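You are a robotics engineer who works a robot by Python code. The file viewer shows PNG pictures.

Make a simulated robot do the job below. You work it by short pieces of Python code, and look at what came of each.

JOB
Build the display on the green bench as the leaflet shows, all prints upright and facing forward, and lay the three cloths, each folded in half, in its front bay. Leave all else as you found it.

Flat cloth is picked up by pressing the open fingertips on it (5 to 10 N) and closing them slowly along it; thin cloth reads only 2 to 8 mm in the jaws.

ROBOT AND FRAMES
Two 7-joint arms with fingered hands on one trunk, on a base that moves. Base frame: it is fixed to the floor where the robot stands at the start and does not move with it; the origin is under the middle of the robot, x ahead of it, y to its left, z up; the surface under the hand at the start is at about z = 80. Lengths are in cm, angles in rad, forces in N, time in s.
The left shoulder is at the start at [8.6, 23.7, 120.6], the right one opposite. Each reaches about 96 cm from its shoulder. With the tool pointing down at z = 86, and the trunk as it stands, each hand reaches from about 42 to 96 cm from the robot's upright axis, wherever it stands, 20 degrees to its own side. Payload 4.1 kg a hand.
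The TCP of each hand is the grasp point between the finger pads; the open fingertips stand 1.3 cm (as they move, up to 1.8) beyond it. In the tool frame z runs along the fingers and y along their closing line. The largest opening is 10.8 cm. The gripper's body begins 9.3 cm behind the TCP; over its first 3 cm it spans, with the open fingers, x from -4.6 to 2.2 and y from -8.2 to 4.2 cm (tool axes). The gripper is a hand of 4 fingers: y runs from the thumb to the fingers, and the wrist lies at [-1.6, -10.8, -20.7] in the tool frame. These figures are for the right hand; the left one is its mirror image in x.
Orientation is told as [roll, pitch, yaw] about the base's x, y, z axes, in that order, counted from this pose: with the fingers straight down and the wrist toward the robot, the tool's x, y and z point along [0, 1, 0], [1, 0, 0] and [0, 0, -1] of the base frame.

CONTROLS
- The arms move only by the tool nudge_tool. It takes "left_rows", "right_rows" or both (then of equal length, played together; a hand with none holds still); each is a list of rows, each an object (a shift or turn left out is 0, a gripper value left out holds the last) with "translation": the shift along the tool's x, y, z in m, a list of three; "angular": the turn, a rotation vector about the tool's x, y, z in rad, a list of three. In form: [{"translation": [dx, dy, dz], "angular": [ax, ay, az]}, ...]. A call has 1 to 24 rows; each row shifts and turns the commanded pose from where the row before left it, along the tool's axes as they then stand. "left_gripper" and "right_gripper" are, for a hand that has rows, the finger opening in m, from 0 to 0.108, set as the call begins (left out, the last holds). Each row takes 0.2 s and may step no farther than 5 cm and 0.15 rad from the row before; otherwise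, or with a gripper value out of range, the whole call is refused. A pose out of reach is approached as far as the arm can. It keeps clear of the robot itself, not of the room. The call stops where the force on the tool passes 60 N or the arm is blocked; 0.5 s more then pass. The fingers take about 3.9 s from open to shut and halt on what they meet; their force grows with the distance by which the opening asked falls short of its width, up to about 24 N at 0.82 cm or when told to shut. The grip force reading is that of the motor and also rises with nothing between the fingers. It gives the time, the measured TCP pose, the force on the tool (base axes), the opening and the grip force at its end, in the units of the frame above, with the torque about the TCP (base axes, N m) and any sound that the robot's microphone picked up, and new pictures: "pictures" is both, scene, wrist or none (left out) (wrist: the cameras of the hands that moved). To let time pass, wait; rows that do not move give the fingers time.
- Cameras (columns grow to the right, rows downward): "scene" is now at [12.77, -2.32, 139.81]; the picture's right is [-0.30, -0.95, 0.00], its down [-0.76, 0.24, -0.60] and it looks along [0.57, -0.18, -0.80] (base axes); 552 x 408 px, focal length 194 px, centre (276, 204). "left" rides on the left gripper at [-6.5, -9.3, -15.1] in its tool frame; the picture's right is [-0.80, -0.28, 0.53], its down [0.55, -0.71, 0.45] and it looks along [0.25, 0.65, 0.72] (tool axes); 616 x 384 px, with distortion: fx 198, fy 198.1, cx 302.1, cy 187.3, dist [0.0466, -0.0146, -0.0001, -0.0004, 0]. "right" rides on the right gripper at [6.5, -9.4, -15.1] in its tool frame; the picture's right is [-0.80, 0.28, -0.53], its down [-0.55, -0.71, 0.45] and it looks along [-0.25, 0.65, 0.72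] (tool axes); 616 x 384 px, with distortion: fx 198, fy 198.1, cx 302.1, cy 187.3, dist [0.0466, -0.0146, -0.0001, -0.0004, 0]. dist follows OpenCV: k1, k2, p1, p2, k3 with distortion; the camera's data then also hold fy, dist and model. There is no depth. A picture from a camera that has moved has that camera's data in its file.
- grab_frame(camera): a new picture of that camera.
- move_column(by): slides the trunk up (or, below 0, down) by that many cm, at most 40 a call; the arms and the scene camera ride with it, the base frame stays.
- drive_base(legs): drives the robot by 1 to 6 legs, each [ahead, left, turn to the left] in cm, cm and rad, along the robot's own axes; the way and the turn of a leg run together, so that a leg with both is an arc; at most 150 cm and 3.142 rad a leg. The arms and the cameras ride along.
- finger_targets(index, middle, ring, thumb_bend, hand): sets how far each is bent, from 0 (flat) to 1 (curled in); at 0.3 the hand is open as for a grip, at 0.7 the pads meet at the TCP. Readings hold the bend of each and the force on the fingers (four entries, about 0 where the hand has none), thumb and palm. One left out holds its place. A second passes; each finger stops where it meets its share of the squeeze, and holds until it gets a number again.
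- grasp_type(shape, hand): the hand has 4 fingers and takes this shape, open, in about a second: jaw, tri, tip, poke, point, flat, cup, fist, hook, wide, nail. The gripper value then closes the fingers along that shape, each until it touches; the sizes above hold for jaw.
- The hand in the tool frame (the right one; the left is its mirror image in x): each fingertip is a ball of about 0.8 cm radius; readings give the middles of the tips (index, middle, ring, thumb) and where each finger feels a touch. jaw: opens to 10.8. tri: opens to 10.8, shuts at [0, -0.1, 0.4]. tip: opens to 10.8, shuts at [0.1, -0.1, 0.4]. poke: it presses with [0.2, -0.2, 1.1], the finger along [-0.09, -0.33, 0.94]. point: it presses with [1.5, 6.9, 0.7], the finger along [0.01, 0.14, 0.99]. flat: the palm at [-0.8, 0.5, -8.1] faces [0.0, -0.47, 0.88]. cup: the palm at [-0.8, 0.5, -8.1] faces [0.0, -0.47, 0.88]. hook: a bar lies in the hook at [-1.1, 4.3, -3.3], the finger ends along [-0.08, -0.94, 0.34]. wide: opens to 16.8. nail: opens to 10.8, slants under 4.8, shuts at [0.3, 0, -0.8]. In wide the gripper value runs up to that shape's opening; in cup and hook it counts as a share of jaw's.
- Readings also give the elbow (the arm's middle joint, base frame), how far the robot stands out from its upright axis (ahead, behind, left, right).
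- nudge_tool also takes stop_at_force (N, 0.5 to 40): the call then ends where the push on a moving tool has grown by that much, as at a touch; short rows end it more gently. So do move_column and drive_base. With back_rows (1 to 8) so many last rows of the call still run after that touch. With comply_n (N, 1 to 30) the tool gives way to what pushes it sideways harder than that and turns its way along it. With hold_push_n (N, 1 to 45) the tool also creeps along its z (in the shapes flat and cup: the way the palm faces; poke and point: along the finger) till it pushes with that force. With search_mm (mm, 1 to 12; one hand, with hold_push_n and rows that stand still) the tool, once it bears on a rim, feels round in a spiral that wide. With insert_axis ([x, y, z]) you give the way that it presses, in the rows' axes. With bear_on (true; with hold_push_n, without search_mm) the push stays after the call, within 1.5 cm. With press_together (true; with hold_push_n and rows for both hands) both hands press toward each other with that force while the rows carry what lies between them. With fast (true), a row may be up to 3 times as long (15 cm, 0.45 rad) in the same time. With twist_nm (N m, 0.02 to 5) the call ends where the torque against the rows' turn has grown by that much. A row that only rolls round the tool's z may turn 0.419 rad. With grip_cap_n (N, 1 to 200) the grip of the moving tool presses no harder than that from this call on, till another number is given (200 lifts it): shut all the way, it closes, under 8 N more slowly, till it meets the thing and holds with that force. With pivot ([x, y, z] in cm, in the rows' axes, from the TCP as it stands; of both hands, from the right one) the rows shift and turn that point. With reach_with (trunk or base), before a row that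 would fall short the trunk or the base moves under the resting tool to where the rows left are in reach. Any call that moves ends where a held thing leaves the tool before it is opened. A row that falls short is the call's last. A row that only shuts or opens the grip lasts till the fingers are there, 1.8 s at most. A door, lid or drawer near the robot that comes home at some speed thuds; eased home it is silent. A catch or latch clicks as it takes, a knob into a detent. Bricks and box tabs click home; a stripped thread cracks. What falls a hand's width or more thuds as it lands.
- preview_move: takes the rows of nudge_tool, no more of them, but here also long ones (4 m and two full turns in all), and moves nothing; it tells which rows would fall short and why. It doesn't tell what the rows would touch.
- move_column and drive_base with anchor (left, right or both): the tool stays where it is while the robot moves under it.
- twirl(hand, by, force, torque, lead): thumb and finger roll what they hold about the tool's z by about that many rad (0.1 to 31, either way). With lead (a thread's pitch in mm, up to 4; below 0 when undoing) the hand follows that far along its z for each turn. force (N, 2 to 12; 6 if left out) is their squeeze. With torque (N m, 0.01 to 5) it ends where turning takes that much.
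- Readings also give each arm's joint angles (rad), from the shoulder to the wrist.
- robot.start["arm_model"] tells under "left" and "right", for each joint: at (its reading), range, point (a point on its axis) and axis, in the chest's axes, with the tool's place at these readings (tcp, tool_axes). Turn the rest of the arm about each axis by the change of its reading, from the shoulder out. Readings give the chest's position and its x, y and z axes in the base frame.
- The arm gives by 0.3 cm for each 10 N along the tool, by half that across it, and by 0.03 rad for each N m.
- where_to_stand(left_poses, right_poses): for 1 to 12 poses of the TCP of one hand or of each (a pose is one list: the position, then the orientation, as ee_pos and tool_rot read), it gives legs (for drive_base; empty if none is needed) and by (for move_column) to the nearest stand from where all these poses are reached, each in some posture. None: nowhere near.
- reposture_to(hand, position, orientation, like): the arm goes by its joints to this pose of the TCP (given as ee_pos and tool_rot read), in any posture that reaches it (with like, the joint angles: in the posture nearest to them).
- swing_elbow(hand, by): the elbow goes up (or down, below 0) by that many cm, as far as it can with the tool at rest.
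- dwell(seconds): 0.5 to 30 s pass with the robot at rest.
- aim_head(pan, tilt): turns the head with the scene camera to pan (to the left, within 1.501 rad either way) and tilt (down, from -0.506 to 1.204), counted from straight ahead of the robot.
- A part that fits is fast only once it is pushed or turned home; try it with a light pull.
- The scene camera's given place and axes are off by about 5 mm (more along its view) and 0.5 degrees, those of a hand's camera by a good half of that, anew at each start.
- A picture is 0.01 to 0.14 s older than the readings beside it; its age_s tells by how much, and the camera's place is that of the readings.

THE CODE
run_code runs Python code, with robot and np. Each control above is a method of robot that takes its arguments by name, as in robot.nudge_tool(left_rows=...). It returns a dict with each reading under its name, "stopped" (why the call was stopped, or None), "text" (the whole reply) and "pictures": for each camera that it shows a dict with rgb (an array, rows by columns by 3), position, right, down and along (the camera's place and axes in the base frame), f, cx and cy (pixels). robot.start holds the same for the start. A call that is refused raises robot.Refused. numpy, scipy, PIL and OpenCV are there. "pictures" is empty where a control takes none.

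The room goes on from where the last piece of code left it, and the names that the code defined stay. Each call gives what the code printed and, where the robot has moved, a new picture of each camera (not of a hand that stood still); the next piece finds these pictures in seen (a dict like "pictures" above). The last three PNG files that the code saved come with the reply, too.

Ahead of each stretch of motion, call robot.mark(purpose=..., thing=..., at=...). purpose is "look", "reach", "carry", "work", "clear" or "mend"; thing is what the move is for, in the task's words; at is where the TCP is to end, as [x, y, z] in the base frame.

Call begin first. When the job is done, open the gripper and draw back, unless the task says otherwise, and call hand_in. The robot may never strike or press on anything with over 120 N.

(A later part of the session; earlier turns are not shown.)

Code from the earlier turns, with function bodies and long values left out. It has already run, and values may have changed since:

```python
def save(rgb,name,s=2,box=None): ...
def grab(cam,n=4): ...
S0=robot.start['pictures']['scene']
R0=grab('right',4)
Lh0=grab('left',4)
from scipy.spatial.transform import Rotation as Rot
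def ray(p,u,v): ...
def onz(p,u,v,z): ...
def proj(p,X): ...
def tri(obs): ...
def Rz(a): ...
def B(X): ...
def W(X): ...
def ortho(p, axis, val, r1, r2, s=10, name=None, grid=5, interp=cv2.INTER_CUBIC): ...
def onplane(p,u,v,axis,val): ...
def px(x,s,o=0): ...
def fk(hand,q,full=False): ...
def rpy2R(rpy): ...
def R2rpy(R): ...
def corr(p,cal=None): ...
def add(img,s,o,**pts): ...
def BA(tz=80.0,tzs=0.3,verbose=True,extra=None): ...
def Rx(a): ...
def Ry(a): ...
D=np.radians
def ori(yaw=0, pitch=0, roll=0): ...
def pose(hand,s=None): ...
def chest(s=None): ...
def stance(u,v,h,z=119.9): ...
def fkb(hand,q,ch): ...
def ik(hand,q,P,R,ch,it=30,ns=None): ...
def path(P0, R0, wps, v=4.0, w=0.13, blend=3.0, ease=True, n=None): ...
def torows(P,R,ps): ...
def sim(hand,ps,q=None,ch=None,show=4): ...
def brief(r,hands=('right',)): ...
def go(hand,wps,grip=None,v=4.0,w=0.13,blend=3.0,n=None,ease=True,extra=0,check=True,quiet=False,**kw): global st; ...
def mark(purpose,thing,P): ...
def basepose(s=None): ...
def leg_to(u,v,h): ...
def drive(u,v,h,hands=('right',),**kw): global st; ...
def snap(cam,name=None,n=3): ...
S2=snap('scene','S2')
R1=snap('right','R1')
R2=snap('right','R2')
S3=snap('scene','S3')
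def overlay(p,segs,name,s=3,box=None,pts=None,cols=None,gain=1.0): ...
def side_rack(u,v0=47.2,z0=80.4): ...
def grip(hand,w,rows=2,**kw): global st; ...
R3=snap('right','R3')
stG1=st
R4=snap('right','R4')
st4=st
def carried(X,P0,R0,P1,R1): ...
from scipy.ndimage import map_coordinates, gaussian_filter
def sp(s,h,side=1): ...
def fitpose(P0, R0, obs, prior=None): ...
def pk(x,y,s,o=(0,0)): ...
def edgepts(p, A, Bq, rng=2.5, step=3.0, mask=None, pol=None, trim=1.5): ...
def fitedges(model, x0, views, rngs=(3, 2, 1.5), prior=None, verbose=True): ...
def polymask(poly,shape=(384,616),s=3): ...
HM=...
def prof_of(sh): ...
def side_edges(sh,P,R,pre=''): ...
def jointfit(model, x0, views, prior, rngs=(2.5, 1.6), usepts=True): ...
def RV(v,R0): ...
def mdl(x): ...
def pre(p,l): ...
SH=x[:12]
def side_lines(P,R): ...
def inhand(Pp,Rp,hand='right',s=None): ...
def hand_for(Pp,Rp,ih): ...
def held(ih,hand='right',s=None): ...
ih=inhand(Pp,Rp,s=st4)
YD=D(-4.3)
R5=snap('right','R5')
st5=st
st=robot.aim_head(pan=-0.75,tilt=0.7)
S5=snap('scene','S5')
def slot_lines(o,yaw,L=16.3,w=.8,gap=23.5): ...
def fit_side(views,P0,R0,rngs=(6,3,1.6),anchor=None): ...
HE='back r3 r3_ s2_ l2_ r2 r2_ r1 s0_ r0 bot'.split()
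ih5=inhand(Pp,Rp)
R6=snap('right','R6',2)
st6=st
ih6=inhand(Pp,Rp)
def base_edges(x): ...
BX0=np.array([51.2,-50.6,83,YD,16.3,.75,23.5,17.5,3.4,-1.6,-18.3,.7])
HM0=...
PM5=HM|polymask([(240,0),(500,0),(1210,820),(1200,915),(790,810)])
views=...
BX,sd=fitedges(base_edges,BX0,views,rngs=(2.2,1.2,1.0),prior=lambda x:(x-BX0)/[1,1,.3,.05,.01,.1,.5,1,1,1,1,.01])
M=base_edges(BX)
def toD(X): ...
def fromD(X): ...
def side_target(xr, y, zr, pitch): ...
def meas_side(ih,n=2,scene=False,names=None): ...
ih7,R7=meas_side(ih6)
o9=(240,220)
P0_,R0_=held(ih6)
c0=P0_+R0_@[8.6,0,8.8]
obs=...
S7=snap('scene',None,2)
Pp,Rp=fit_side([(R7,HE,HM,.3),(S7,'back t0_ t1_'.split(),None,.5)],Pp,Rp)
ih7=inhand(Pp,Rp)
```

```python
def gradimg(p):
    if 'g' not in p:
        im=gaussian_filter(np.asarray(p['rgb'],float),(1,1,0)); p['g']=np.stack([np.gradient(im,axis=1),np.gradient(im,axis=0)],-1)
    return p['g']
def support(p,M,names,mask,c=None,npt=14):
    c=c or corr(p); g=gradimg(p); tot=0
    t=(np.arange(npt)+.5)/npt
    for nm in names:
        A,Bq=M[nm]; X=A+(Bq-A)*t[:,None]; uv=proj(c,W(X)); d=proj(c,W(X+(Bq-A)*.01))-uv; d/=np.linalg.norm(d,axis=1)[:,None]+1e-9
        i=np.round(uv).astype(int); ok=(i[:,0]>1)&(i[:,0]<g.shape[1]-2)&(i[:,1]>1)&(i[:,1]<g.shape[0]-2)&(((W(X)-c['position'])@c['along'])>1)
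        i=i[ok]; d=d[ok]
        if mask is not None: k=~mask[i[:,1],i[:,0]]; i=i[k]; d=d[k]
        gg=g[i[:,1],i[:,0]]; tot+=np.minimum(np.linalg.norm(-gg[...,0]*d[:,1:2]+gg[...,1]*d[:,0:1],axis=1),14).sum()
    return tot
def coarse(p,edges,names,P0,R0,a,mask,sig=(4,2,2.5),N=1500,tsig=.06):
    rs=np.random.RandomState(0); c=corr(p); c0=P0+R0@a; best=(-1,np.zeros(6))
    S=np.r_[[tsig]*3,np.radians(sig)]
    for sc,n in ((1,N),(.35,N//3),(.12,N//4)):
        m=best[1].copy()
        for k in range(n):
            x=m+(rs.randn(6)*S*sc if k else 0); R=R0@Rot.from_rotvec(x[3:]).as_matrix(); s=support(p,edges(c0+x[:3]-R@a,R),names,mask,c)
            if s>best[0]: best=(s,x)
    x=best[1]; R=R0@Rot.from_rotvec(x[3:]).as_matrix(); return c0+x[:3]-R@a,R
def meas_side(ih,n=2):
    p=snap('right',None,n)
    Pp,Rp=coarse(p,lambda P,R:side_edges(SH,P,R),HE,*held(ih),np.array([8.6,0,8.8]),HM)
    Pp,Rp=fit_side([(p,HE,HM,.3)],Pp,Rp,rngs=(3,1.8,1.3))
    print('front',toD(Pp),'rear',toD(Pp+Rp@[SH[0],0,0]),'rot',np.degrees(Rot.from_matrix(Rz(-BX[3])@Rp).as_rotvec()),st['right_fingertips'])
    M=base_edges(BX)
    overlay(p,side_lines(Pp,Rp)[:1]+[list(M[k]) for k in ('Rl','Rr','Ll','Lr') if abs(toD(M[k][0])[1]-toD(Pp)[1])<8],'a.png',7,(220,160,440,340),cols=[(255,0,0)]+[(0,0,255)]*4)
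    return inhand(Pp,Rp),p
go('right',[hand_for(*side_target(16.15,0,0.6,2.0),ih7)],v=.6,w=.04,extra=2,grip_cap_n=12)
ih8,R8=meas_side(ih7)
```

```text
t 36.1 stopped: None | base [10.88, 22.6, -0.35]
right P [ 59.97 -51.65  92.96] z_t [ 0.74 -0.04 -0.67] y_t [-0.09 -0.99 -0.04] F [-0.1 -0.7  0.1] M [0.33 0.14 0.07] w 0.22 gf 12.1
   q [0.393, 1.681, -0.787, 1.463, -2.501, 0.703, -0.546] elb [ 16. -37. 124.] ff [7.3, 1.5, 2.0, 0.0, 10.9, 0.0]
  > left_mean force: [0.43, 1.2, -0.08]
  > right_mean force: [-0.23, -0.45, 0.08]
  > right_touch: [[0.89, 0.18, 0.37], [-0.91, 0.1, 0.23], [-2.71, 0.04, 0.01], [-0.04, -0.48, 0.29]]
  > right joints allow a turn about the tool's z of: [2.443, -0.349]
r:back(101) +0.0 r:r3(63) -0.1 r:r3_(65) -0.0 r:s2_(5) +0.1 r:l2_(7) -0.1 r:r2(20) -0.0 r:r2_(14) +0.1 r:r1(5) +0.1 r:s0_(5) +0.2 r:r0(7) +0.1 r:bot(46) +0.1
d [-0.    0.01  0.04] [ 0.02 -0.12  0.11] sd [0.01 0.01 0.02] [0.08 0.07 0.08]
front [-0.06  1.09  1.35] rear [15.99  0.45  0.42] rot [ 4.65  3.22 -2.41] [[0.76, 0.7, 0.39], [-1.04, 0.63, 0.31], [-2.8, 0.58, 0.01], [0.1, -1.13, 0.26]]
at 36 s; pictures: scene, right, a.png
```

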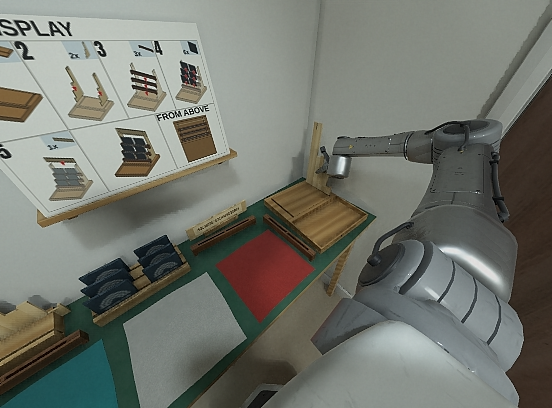

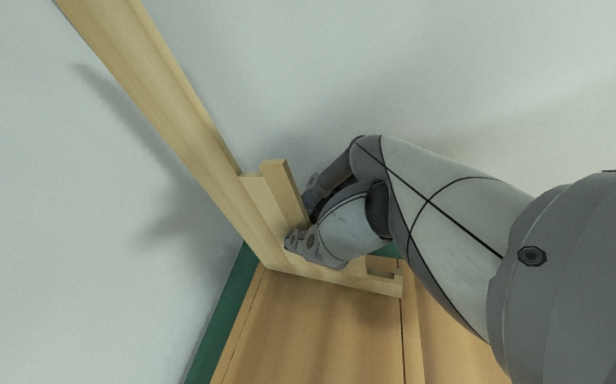

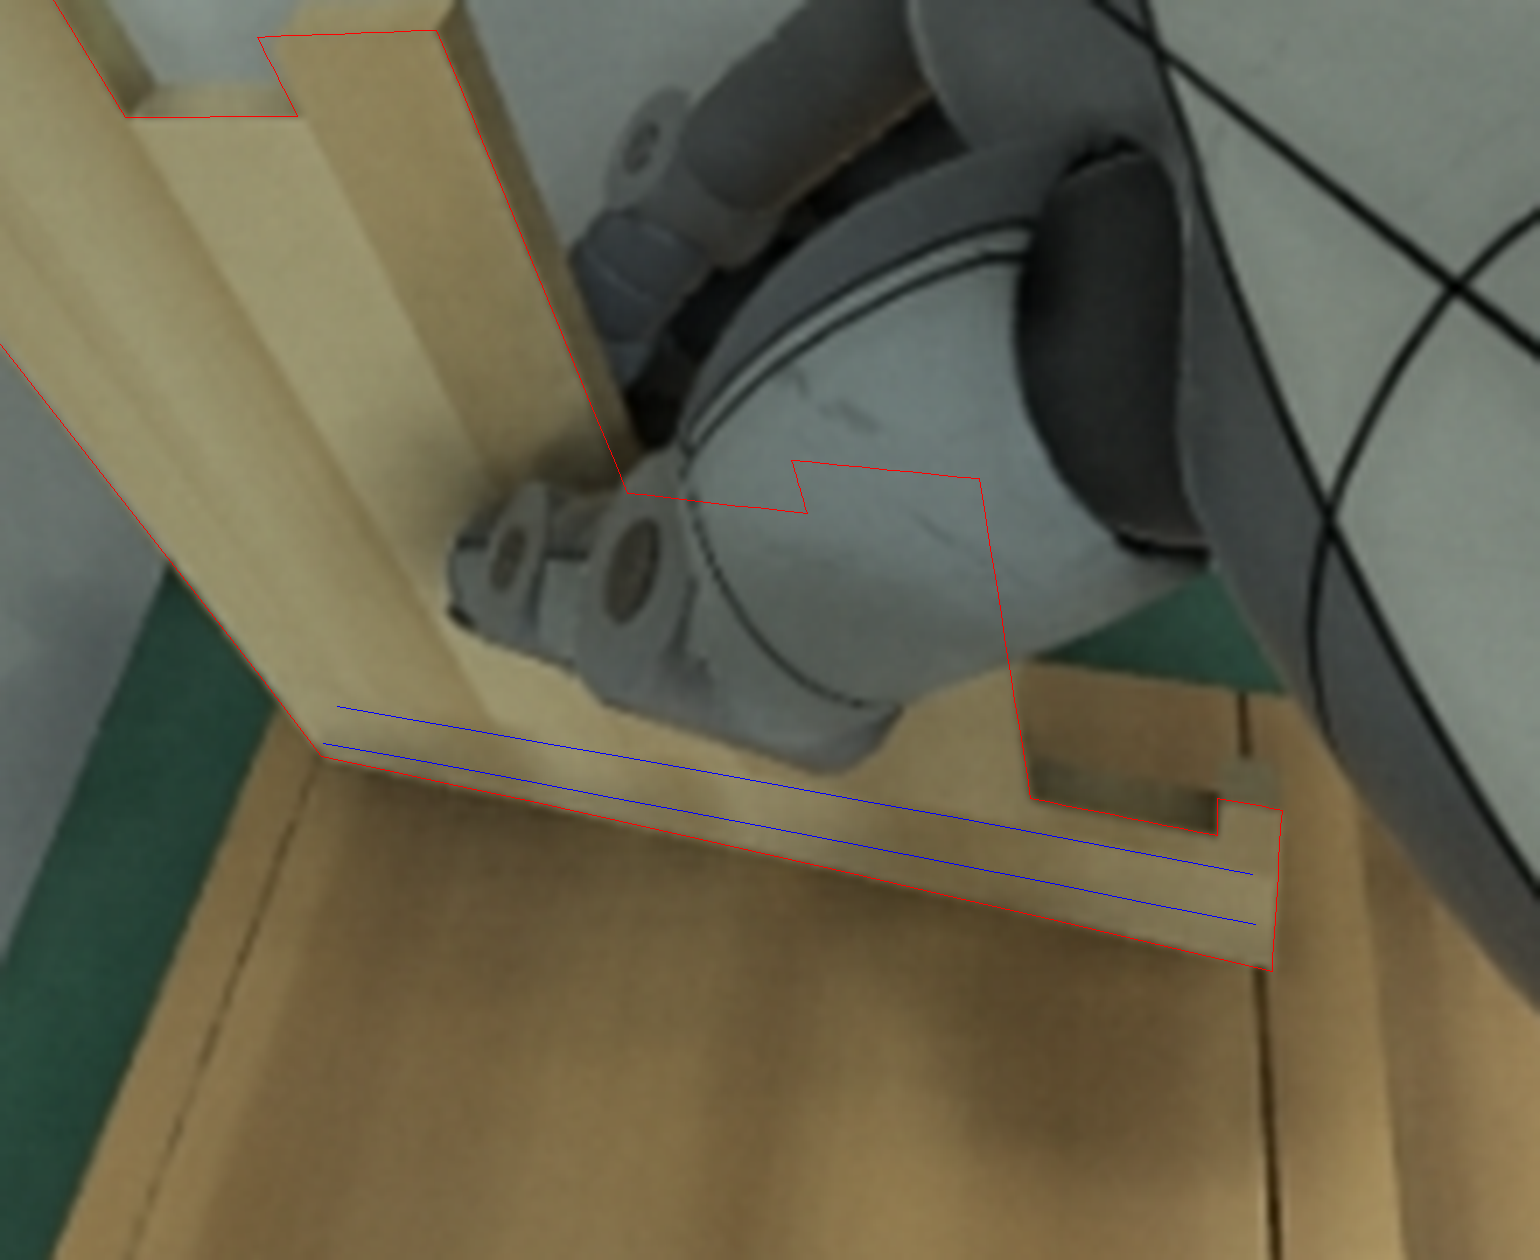

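```python
go('right',[hand_for(*side_target(16.15,0,0.25,2.5),ih8)],v=.5,w=.03)
ih9,R9=meas_side(ih8)
```

```text
t 37.8 stopped: None | base [10.88, 22.6, -0.35]
right P [ 60.1  -51.68  92.74] z_t [ 0.75 -0.07 -0.66] y_t [-0.05 -1.    0.04] F [-1.3 -0.5 -0.4] M [0.32 0.09 0.05] w 0.26 gf 11.7
   q [0.375, 1.67, -0.778, 1.494, -2.639, 0.723, -0.494] elb [ 16. -37. 123.] ff [6.8, 2.0, 1.4, 0.0, 10.3, 0.0]
  > right_touch: [[0.92, 0.2, 0.36], [-0.87, 0.07, 0.24], [-2.66, -0.03, -0.12], [0.03, -0.46, 0.26]]
  > right joints allow a turn about the tool's z of: [2.618, -0.175]
r:back(114) -0.0 r:r3(63) -0.1 r:r3_(67) -0.0 r:s2_(5) +0.0 r:l2_(7) -0.1 r:r2(20) +0.0 r:r2_(15) +0.1 r:r1(3) -0.2 r:s0_(6) +0.2 r:r0(7) -0.1 r:bot(46) +0.2
d [-0.04  0.03  0.02] [-0.47 -0.39 -0.11] sd [0.01 0.01 0.02] [0.08 0.08 0.07]
front [-0.1  -0.07  1.18] rear [15.96 -0.16  0.1 ] rot [-0.7   3.82 -0.28] [[0.87, 0.69, 0.47], [-1.04, 0.63, 0.31], [-2.8, 0.61, -0.13], [0.1, -1.13, 0.26]]
at 38 s; pictures: scene, right, a.png
```

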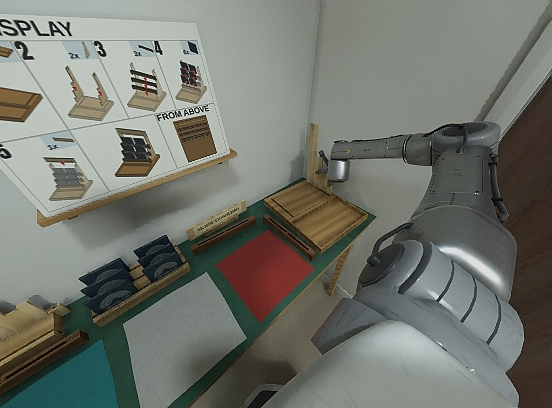

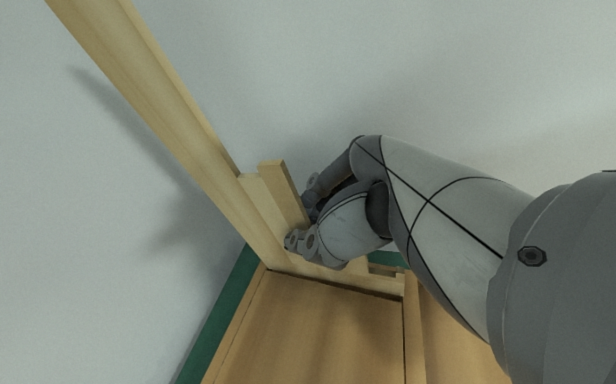

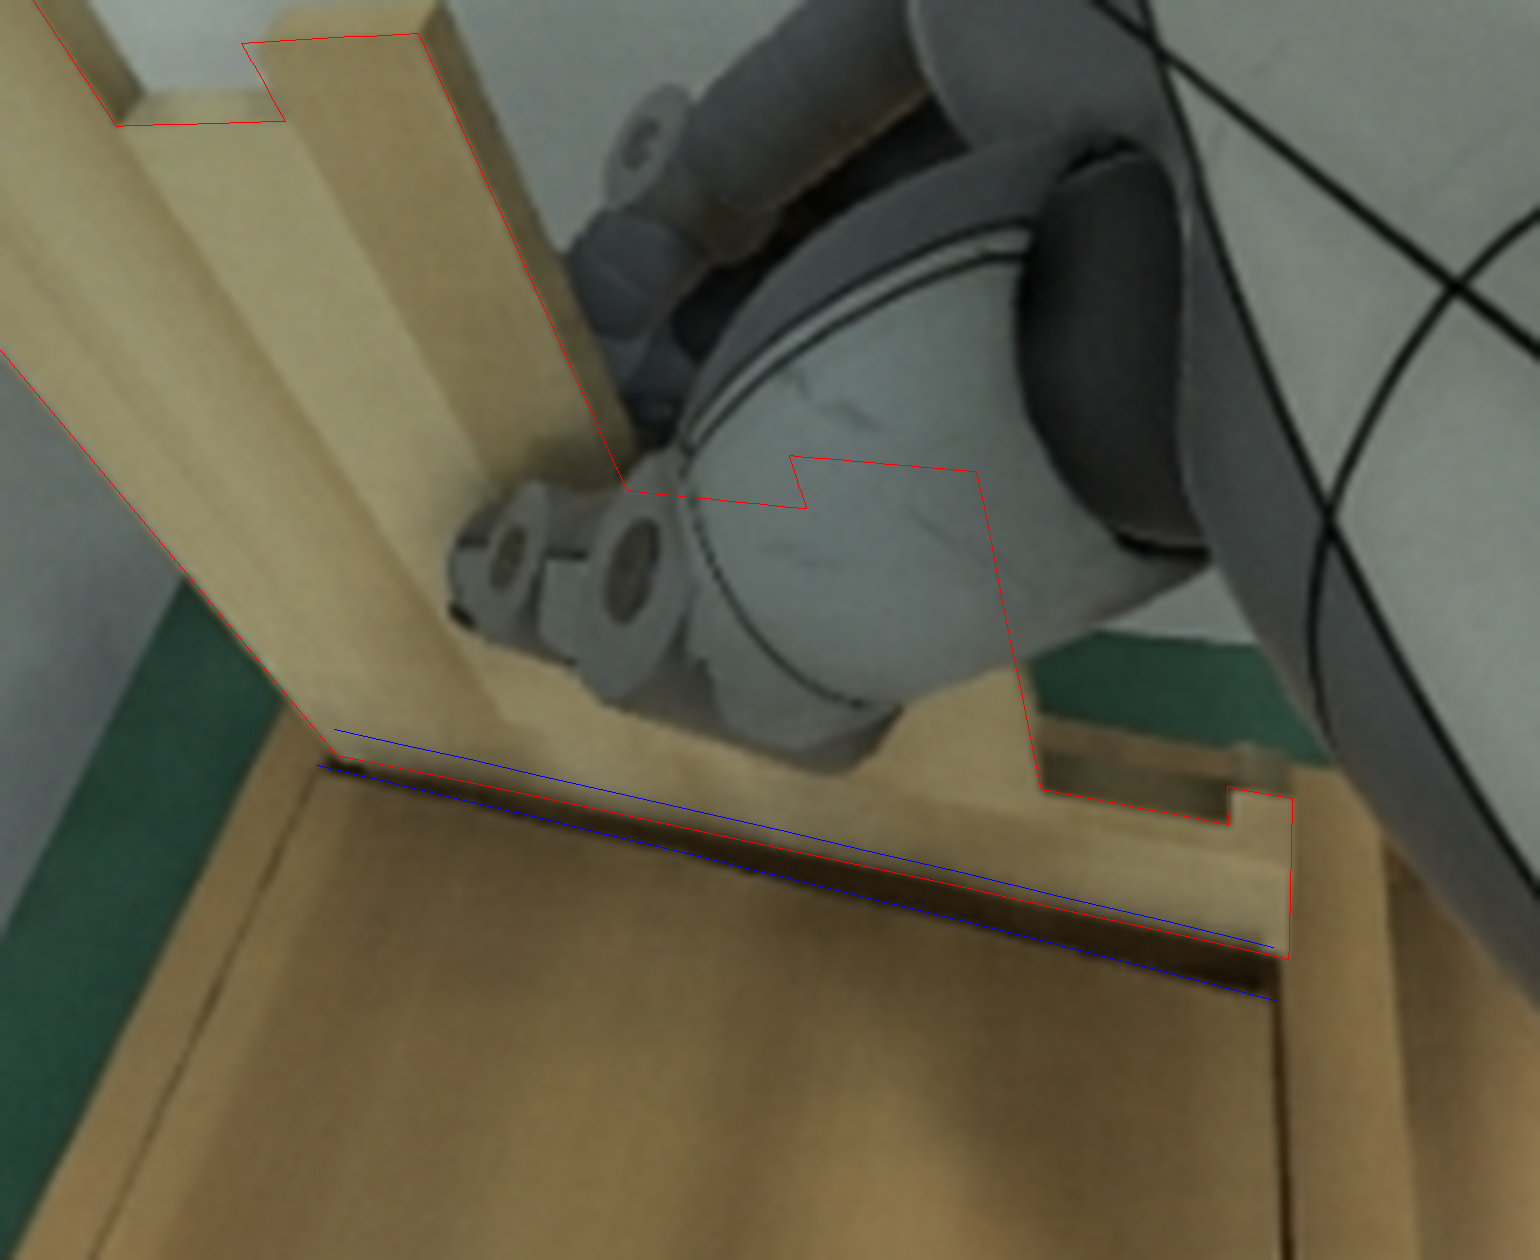

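```python
a=hand_for(*side_target(16.1,0.0,0.15,3.5),ih9); b=hand_for(*side_target(16.1,0.0,-0.45,3.5),ih9)
P,R=pose('right'); ps=[a,a]+path(*a,[b],n=2,ease=False)
st=robot.nudge_tool(right_rows=torows(P,R,ps)); brief(st)
ih10,R10=meas_side(ih9)
```

```text
t 39.1 stopped: None | base [10.88, 22.6, -0.35]
right P [ 60.19 -51.69  92.15] z_t [ 0.75 -0.06 -0.66] y_t [-0.04 -1.    0.04] F [-0.7 -0.9  0.6] M [0.43 0.15 0.19] w 0.26 gf 12.3
   q [0.37, 1.66, -0.778, 1.482, -2.646, 0.702, -0.489] elb [ 16. -37. 123.] ff [6.9, 2.1, 1.3, 0.0, 10.4, 0.0]
  > right_touch: [[0.99, 0.22, 0.43], [-0.89, 0.11, 0.26], [-2.72, -0.04, -0.09], [0.01, -0.54, 0.32]]
  > right joints allow a turn about the tool's z of: [2.618, -0.175]
r:back(114) -0.1 r:r3(64) -0.2 r:r3_(66) +0.0 r:s2_(5) +0.1 r:l2_(8) -0.1 r:r2(20) +0.0 r:r2_(15) +0.1 r:r1(4) -0.1 r:s0_(5) +0.0 r:r0(7) -0.1 r:bot(46) +0.1
d [ 0.01  0.   -0.02] [0.17 0.09 0.1 ] sd [0.01 0.01 0.02] [0.08 0.08 0.08]
front [ 0.02 -0.11  0.54] rear [16.08 -0.05 -0.47] rot [-0.2   3.59  0.2 ] [[0.87, 0.69, 0.47], [-1.04, 0.63, 0.31], [-2.8, 0.61, -0.13], [0.1, -1.13, 0.26]]
at 39 s; pictures: scene, right, a.png
```

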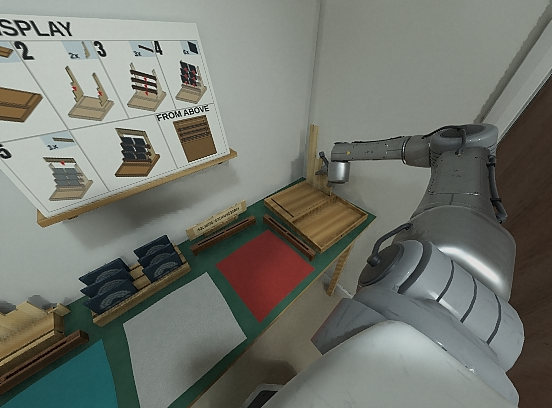

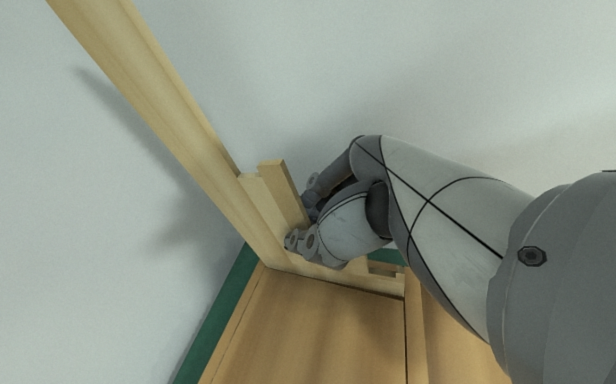

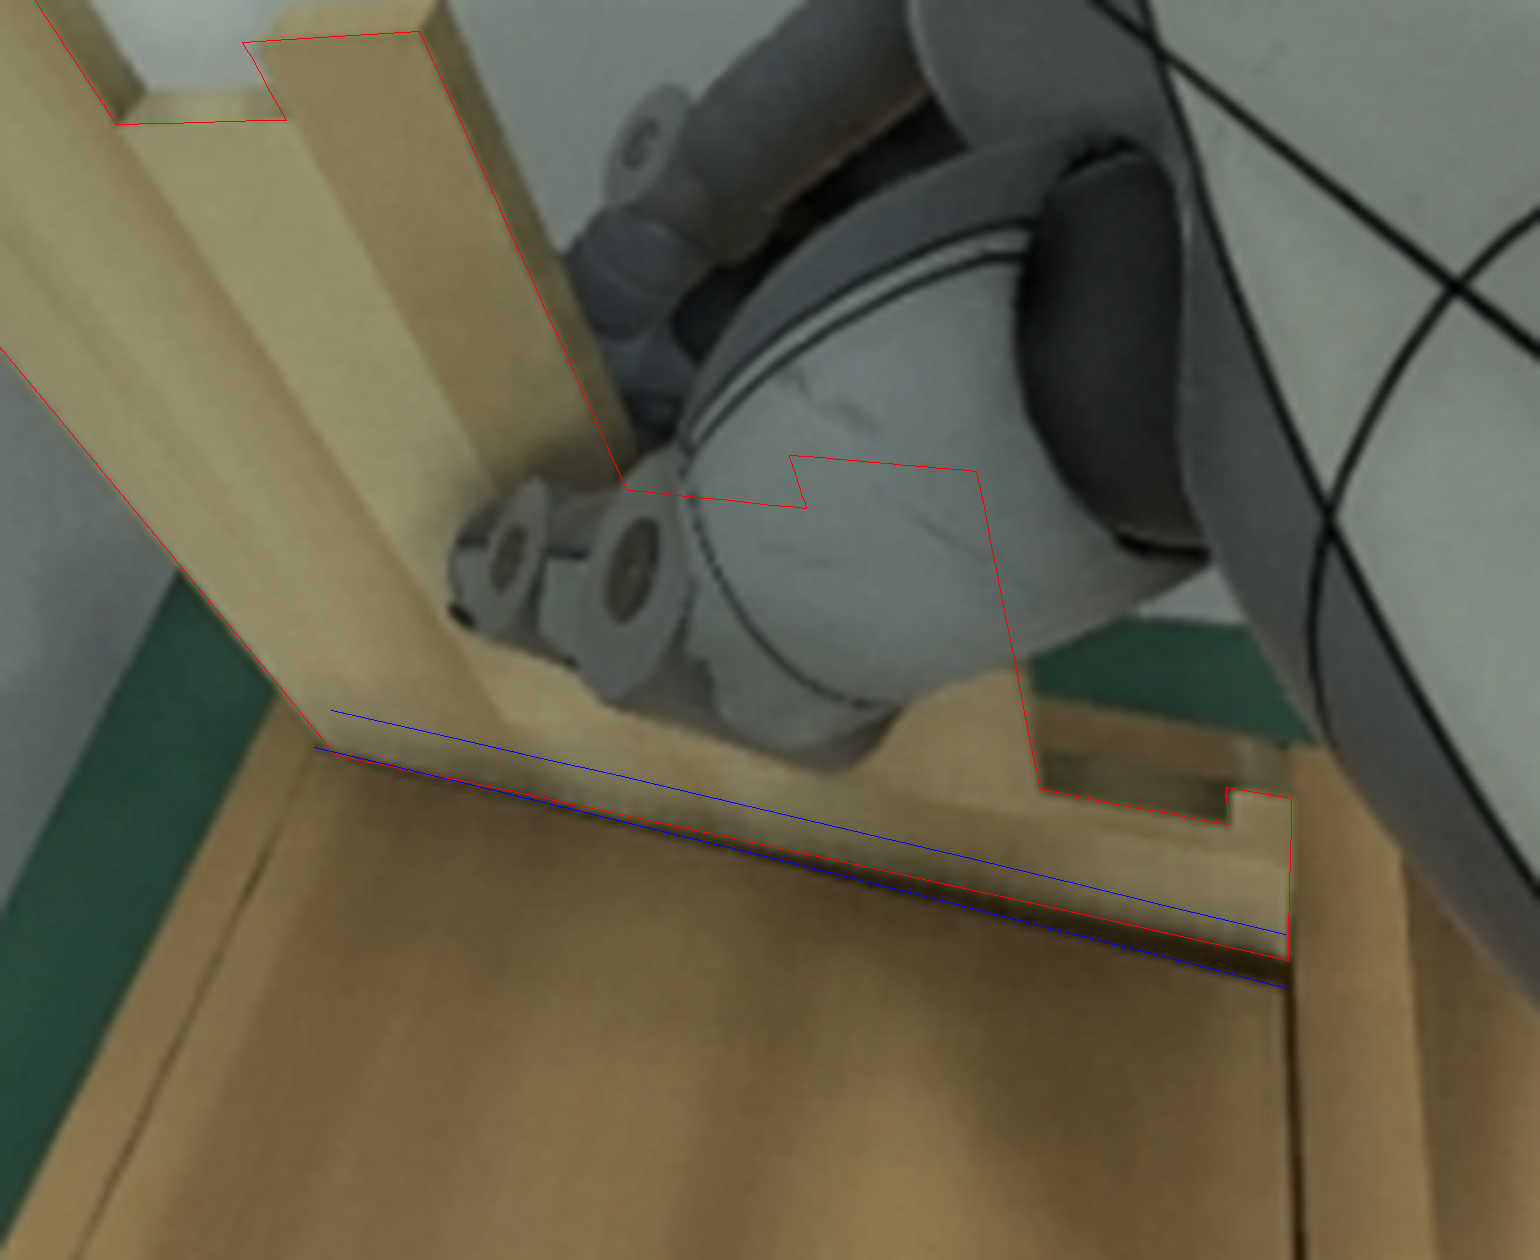

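```python
mark('work','first stepped side into its slot',pose('right')[0]-[0,0,2])
wps=[hand_for(*side_target(16.23,0.0,-0.6,2.0),ih10),hand_for(*side_target(16.23,0.0,-0.9,0.3),ih10),hand_for(*side_target(16.23,0.0,-3.0,0),ih10)]
go('right',wps,v=.3,w=.015,blend=0,ease=False,stop_at_force=6)
ih11,R11=meas_side(ih10)
```

```text
t 41.8 stopped: stopped in row 11 (right hand): the force on the tool changed by as much as was asked; the commanded pose now lies on the row's line, as far along as the tool got | base [10.88, 22.6, -0.35]
right P [ 59.75 -51.6   90.09] z_t [ 0.79 -0.06 -0.61] y_t [-0.05 -1.    0.03] F [-1.4 -1.7  2.9] M [0.57 0.14 0.25] w 0.26 gf 11.9
   q [0.305, 1.62, -0.747, 1.499, -2.805, 0.705, -0.325] elb [ 16. -37. 121.] ff [7.4, 2.2, 1.0, 0.0, 10.8, 0.0]
  > right_touch: [[0.91, 0.22, 0.4], [-0.92, 0.03, 0.29], [-2.79, 0.1, 0.05], [0.09, -0.35, 0.29]]
  > right joints allow a turn about the tool's z of: [2.618, 0.0]
  > stopped in row 11 (right hand): the force on the tool changed by as much as was asked; the commanded pose now lies on the row's line, as far along as the tool got
r:back(110) -0.1 r:r3(36) -0.2 r:r3_(65) +0.1 r:s2_(5) +0.0 r:l2_(8) -0.1 r:r2(21) +0.0 r:r2_(16) +0.1 r:r1(4) -0.1 r:s0_(5) +0.1 r:r0(6) +0.2
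d [ 0.   -0.04  0.04] [-0.32  0.06 -0.52] sd [0.01 0.01 0.02] [0.12 0.1  0.11]
front [ 0.12  0.03 -1.92] rear [16.21  0.   -1.93] rot [ 0.13  0.01 -0.11] [[0.87, 0.69, 0.47], [-1.03, 0.81, 0.33], [-2.76, 0.73, -0.05], [0.13, -1.04, 0.25]]
at 42 s; pictures: scene, right, a.png
```

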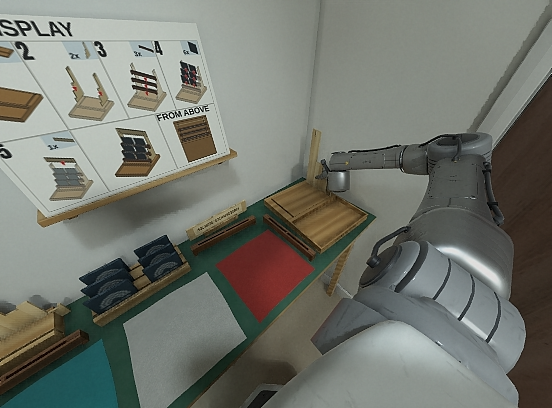

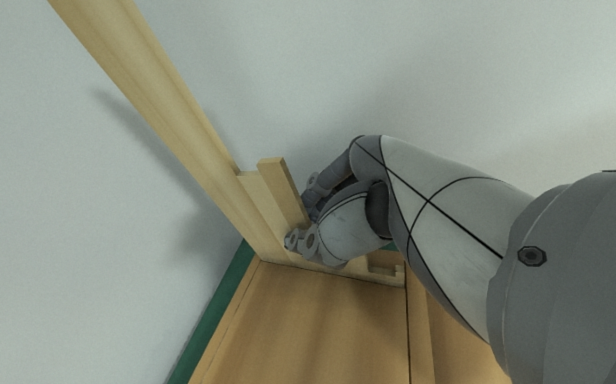

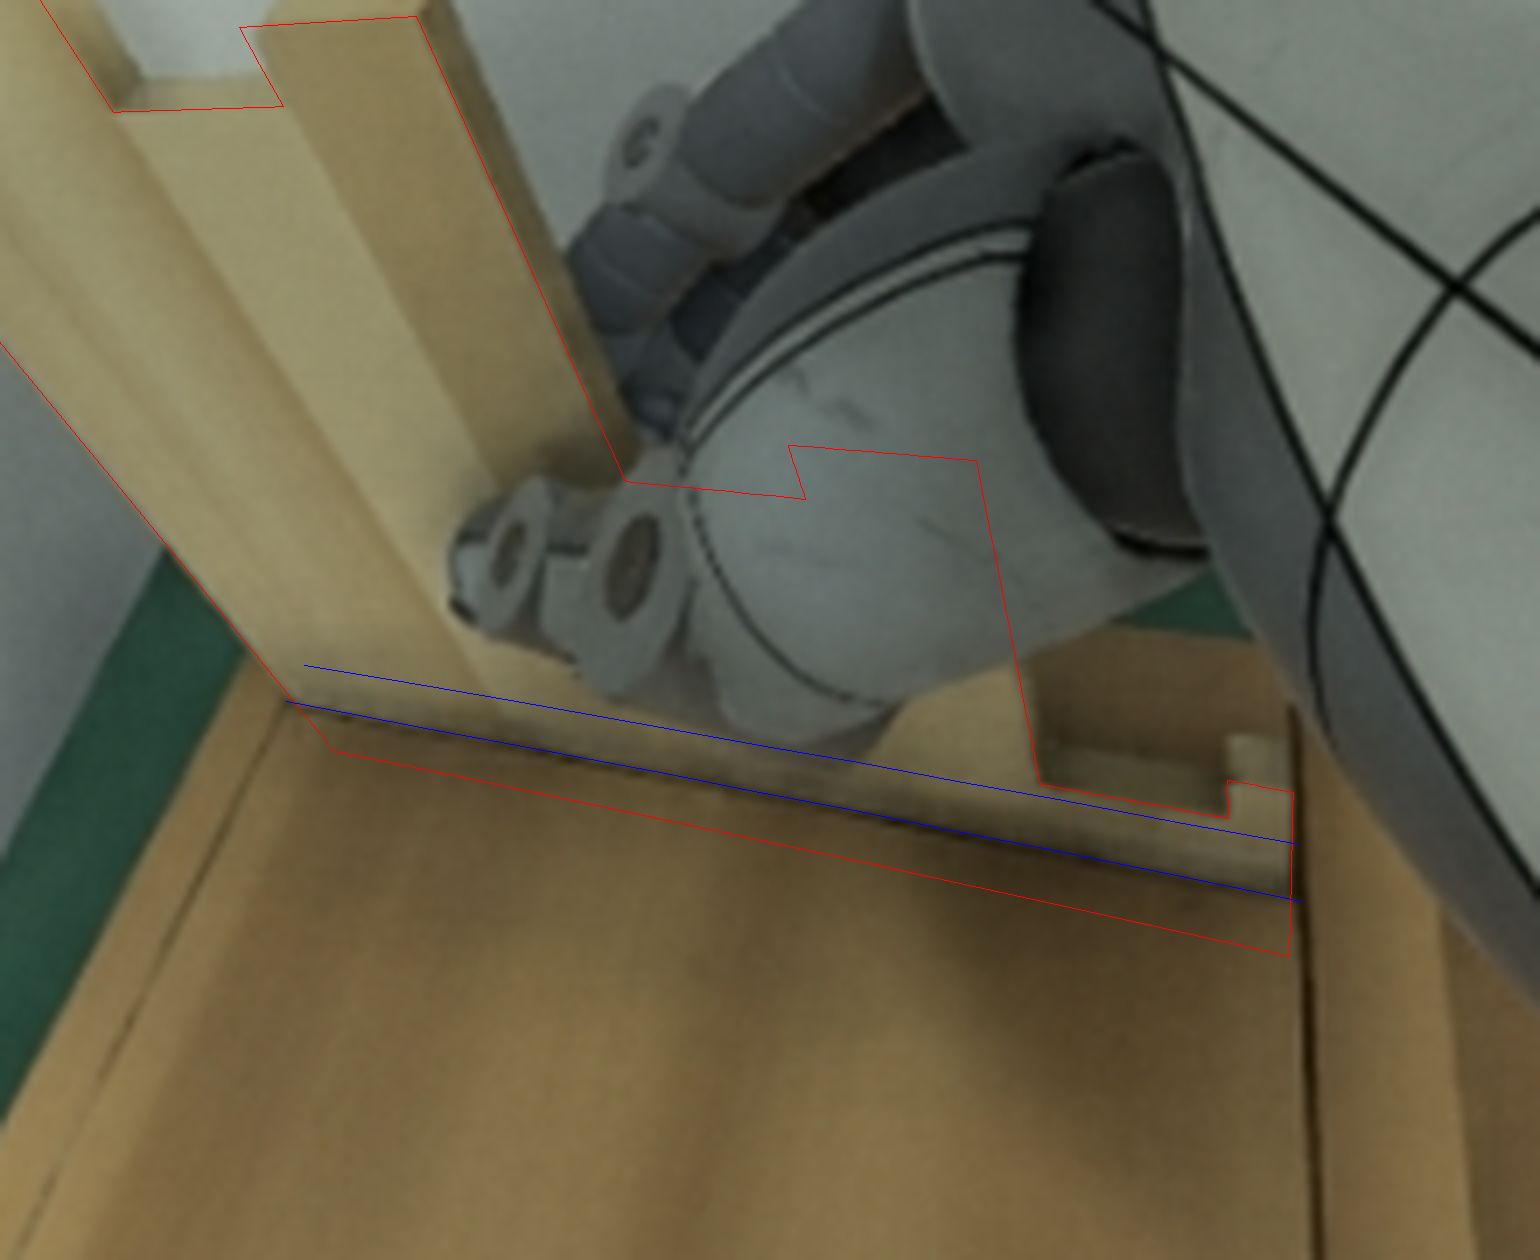

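```python
PS1,RS1=held(ih11)
P,R=pose('right'); mark('clear','first stepped side',P-9*R[:,2])
grip('right',2.2,rows=2)
go('right',[(P-6*R[:,2],R),(P-10*R[:,2]+[0,1.5,1],R)],v=2.5,blend=1.5)
R12=snap('right','R12')
X,e=tri([(corr(R2),*pk(662,198,3)),(corr(R4),*pk(840,197,3))]); print('wall',B(X),e)
X,e=tri([(corr(R2),*pk(864,501,3)),(corr(R3),*pk(985,378,3))]); print('wall',B(X),e)
X,e=tri([(corr(S3),*pk(897,230,8,(130,130))),(corr(S0),*pk(1165,165,12,(70,92))),(corr(Lh0),*pk(1238,3,3))]); print('shelf L',B(X),e)
X,e=tri([(corr(R1),*pk(1433,503,3)),(corr(S5),*pk(401,452,6,(170,80))),(corr(S2),*pk(1222,480,3))]); print('shelf R',B(X),e)
def armpts(hand,q,ch):
    P,T,pts,ax=fkb(hand,q,ch)
    a5,a6,a7=ax[4],ax[5],ax[6]
    return P,T,pts,ax
P,T,pts,ax=armpts('right',stG1['right_joint angles'],chest(stG1))
S=snap('scene'); P,T,pts,ax=armpts('right',st['right_joint angles'],chest())
overlay(S,[[pts[5]-12*ax[5],pts[5]],[pts[5],pts[5]+12*ax[5]],[pts[5],pts[5]+12*ax[6]],[pts[5],pts[5]-12*ax[6]],[pts[3],pts[4],pts[5]]],'a.png',6,(270,70,540,270),cols=[(255,0,0),(0,255,0),(0,0,255),(255,255,0),(255,0,255)])
overlay(R12,side_lines(PS1,RS1)[:1],'b.png',3)
```

```text
t 43.3 stopped: None | base [10.88, 22.6, -0.35]
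right P [ 59.78 -51.6   90.07] z_t [ 0.79 -0.06 -0.61] y_t [-0.05 -1.    0.03] F [-0.8 -1.6  1.2] M [0.54 0.21 0.21] w 2.26 gf 0.1
   q [0.305, 1.62, -0.747, 1.501, -2.805, 0.705, -0.325] elb [ 16. -37. 121.] ff [0.0, 0.0, 0.0, 0.0, 0.1, 0.1]
  > left_mean force: [0.34, 1.24, 0.15]
  > right_mean force: [-1.54, -1.1, 1.73]
  > right joints allow a turn about the tool's z of: [2.618, 0.0]
   tips [[0.87, 1.83, 0.4], [-1.06, 1.83, 0.46], [-2.79, 1.89, 0.08], [-0.12, -2.03, 0.29]]
t 45.1 stopped: None | base [10.88, 22.6, -0.35]
right P [ 51.79 -49.48  97.16] z_t [ 0.79 -0.06 -0.61] y_t [-0.05 -1.    0.03] F [ 0.5 -1.   2.2] M [0.42 0.33 0.06] w 2.26 gf 0.1
   q [0.14, 1.957, -0.745, 1.831, -2.819, 0.733, -0.012] elb [ 12. -35. 133.] ff [0.1, 0.1, 0.0, 0.0, 0.1, 0.1]
  > right joints allow a turn about the tool's z of: [4.887, 0.0]
wall [ 76.44  59.31 107.17] [array([0.1, 0.5]), array([-0. , -0.4])]
wall [76.32 54.86 93.88] [array([0.4, 0.4]), array([-0.5, -0.5])]
shelf L [ 63.62  34.67 112.66] [array([1. , 1.6]), array([0.1, 1.4]), array([-4.8, -8.7])]
shelf R [ 62.25  -9.07 114.22] [array([0.4, 5.3]), array([-0.5, -0.3]), array([-1. , -0.8])]
at 45 s; pictures: scene, right, a.png, b.png
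```

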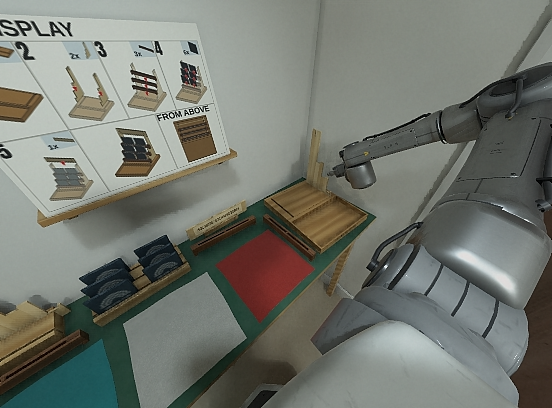

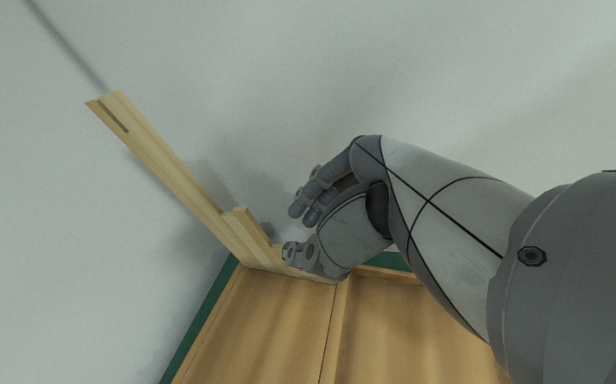

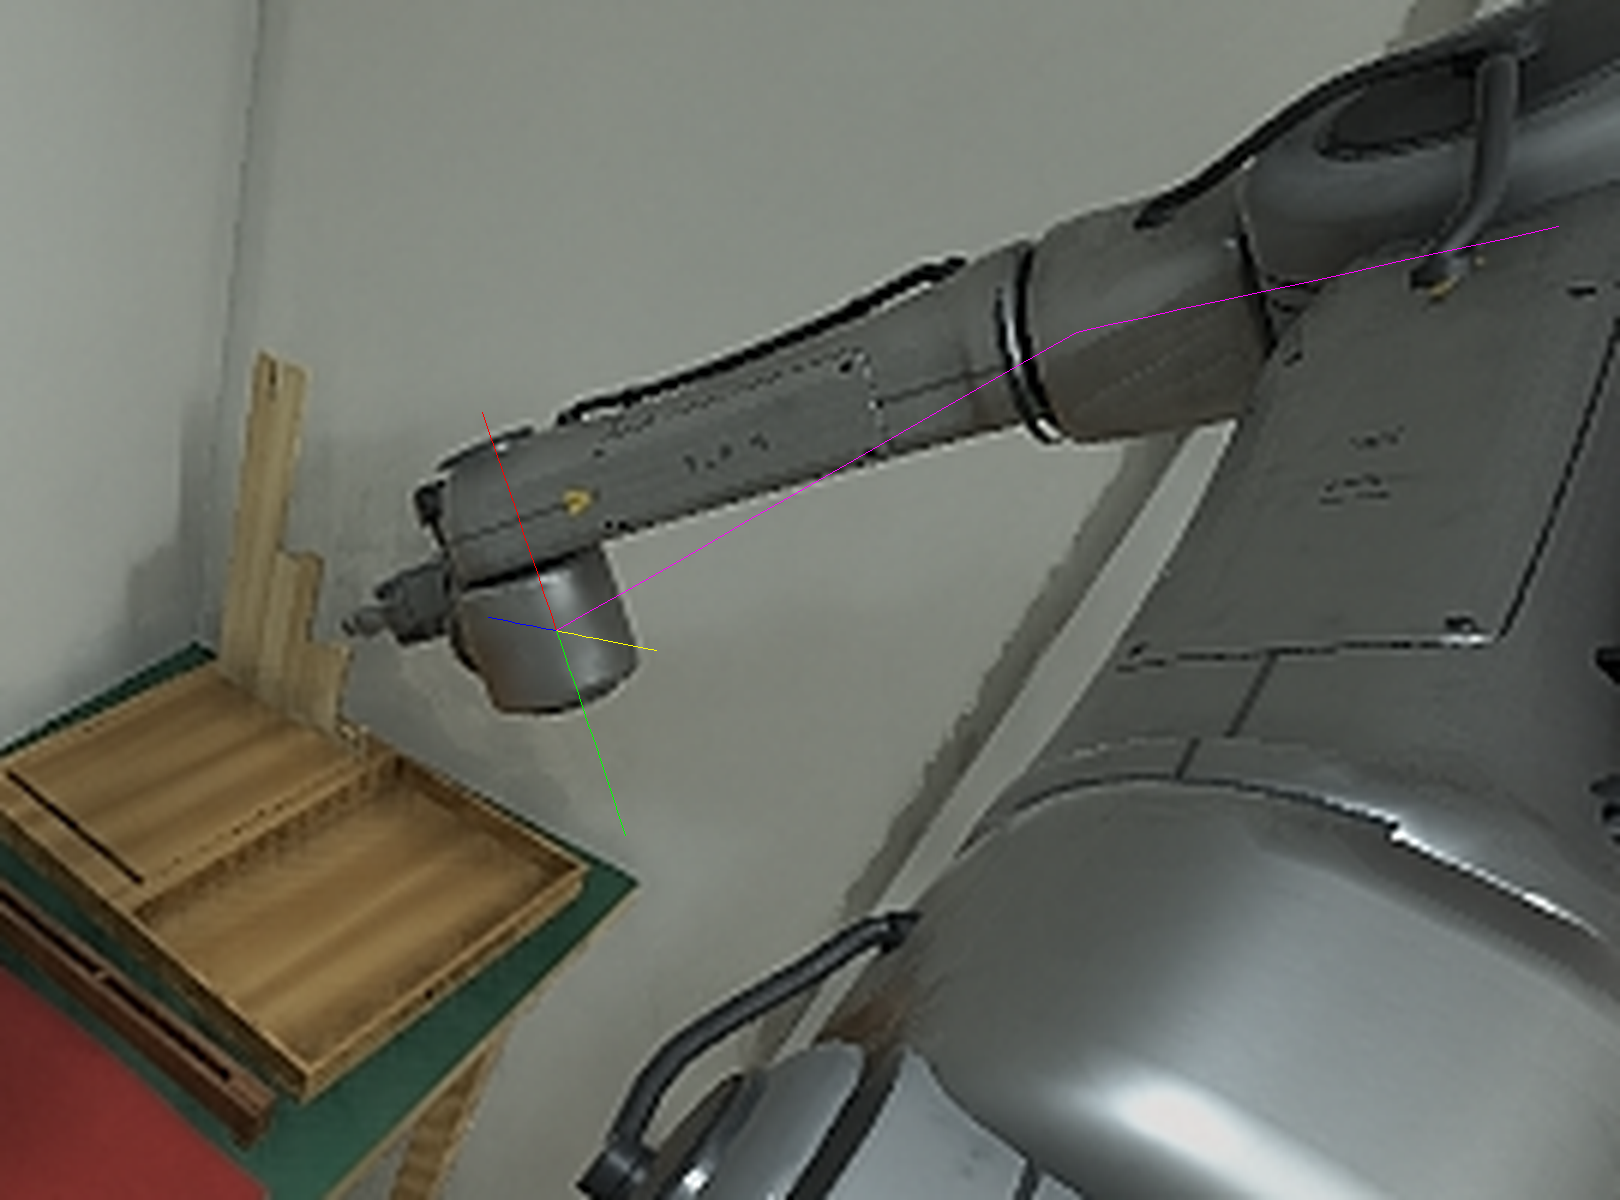

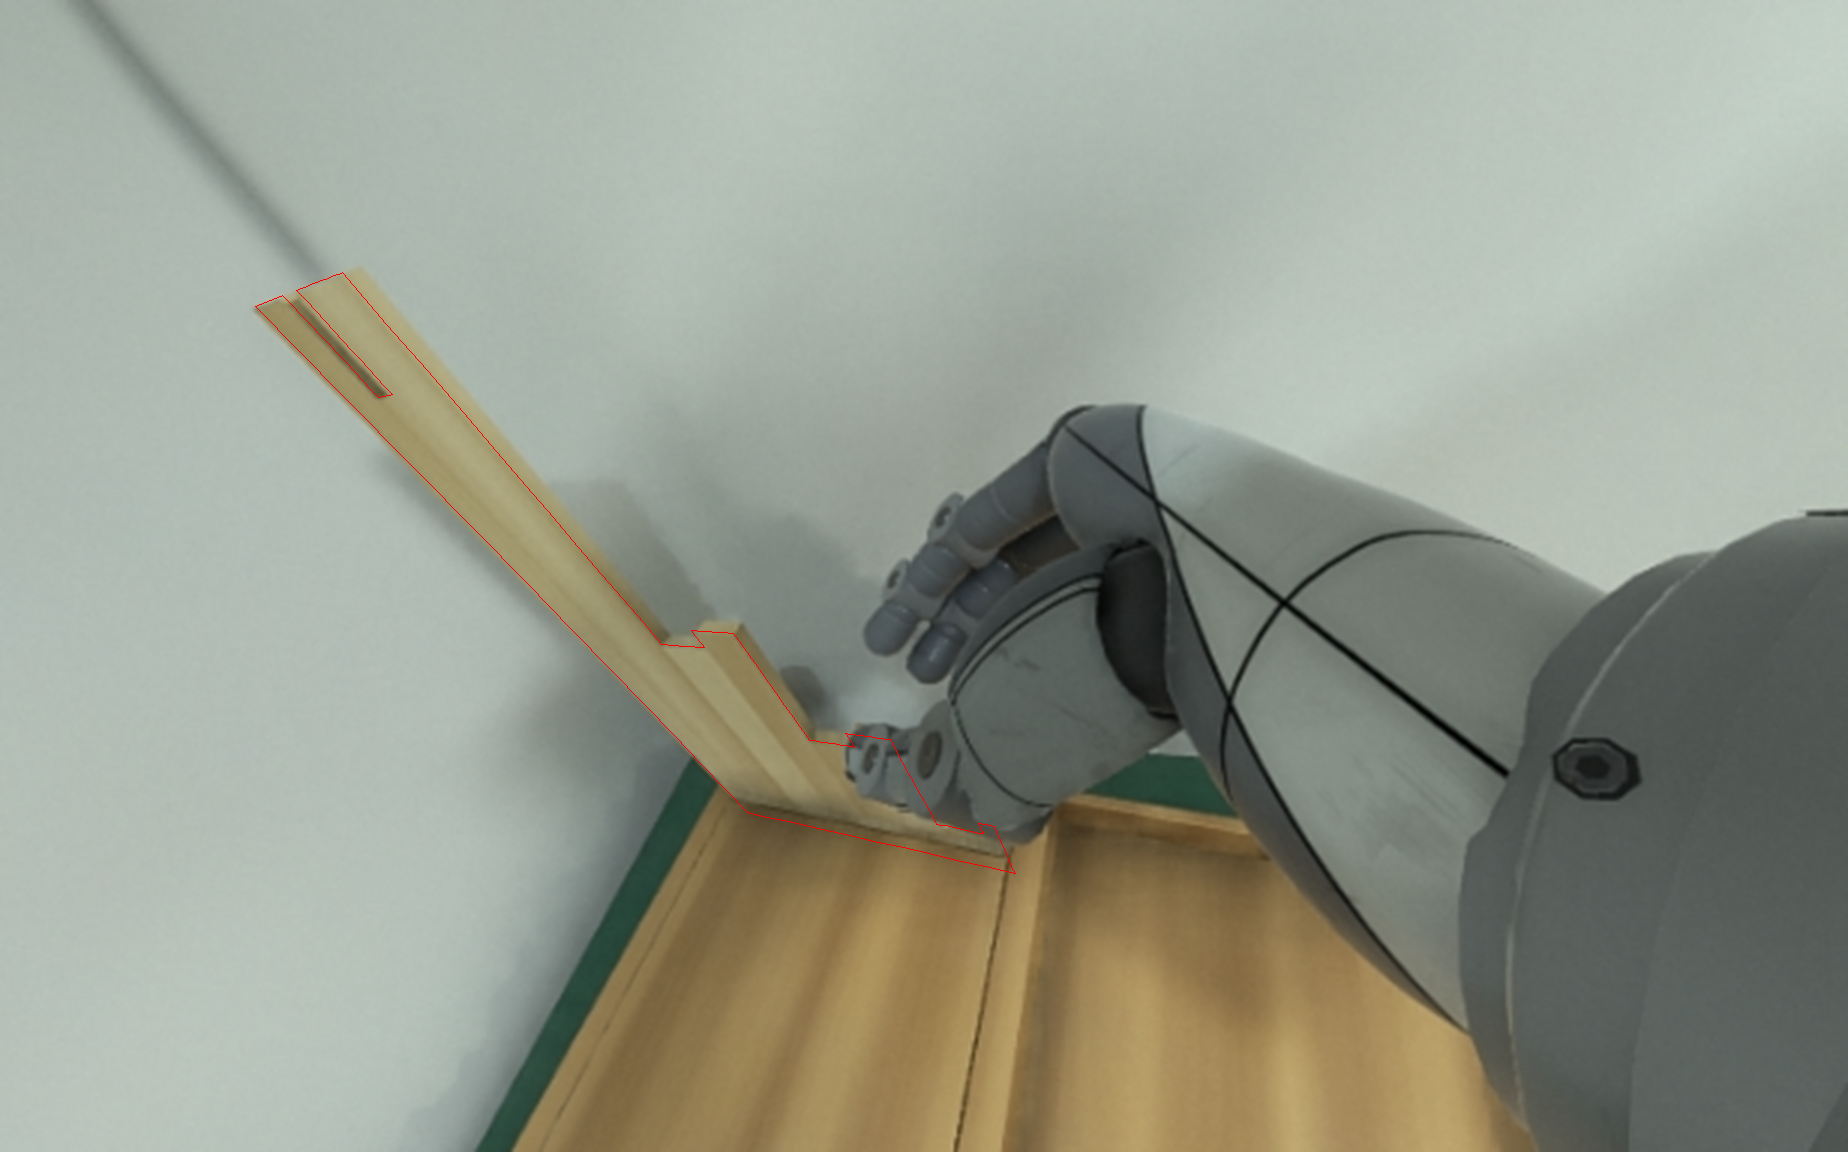

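```python
def line_uz(obs):
    A=[];b=[]
    for p,(x,y) in obs:
        c=corr(p); d=B(ray(c,x,y)); o=B(c['position']); n=np.array([d[2],-d[0]]); n/=np.linalg.norm(n); A.append(n); b.append(n@o[[0,2]])
    s=np.linalg.lstsq(np.array(A),np.array(b),rcond=None)[0]; return s,np.array(A)@s-b
print('shelf lower front edge',line_uz([(R1,pk(835,2,3)),(R1,pk(1200,352,3)),(R0,pk(872,2,3)),(R0,pk(1210,415,3)),(S3,pk(900,231,8,(130,130))),(S3,pk(1500,236,8,(130,130))),(S5,pk(2,603,6,(170,80))),(S0,pk(1170,166,12,(70,92)))]))
print('leaflet bottom',line_uz([(R1,pk(955,2,3)),(R1,pk(1395,455,3)),(S3,pk(1000,195,8,(130,130))),(S0,pk(1300,100,12,(70,92)))]))
for uu in (64,66): print(onplane(corr(S3),*pk(897,230,8,(130,130)),'u',uu),onplane(corr(R1),*pk(1433,503,3),'u',uu),onplane(corr(S5),*pk(401,452,6,(170,80)),'u',uu))
save(R1['rgb'],'a.png',8,(380,90,500,200)); save(S5['rgb'],'b.png',14,(170,125,260,185))
```

```text
shelf lower front edge (array([ 64.89, 112.36]), array([-0.01,  0.06, -0.01, -0.04,  0.02,  0.06, -0.09,  0.01]))
leaflet bottom (array([ 63.84, 114.43]), array([ 0.05, -0.06, -0.02,  0.03]))
[ 64.    34.96 112.93] [ 64.   -10.04 114.11] [ 64.   -10.24 113.1 ]
[ 66.    35.38 111.77] [ 66.   -11.86 113.68] [ 66.   -11.39 111.99]
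at 45 s; pictures: a.png, b.png
```

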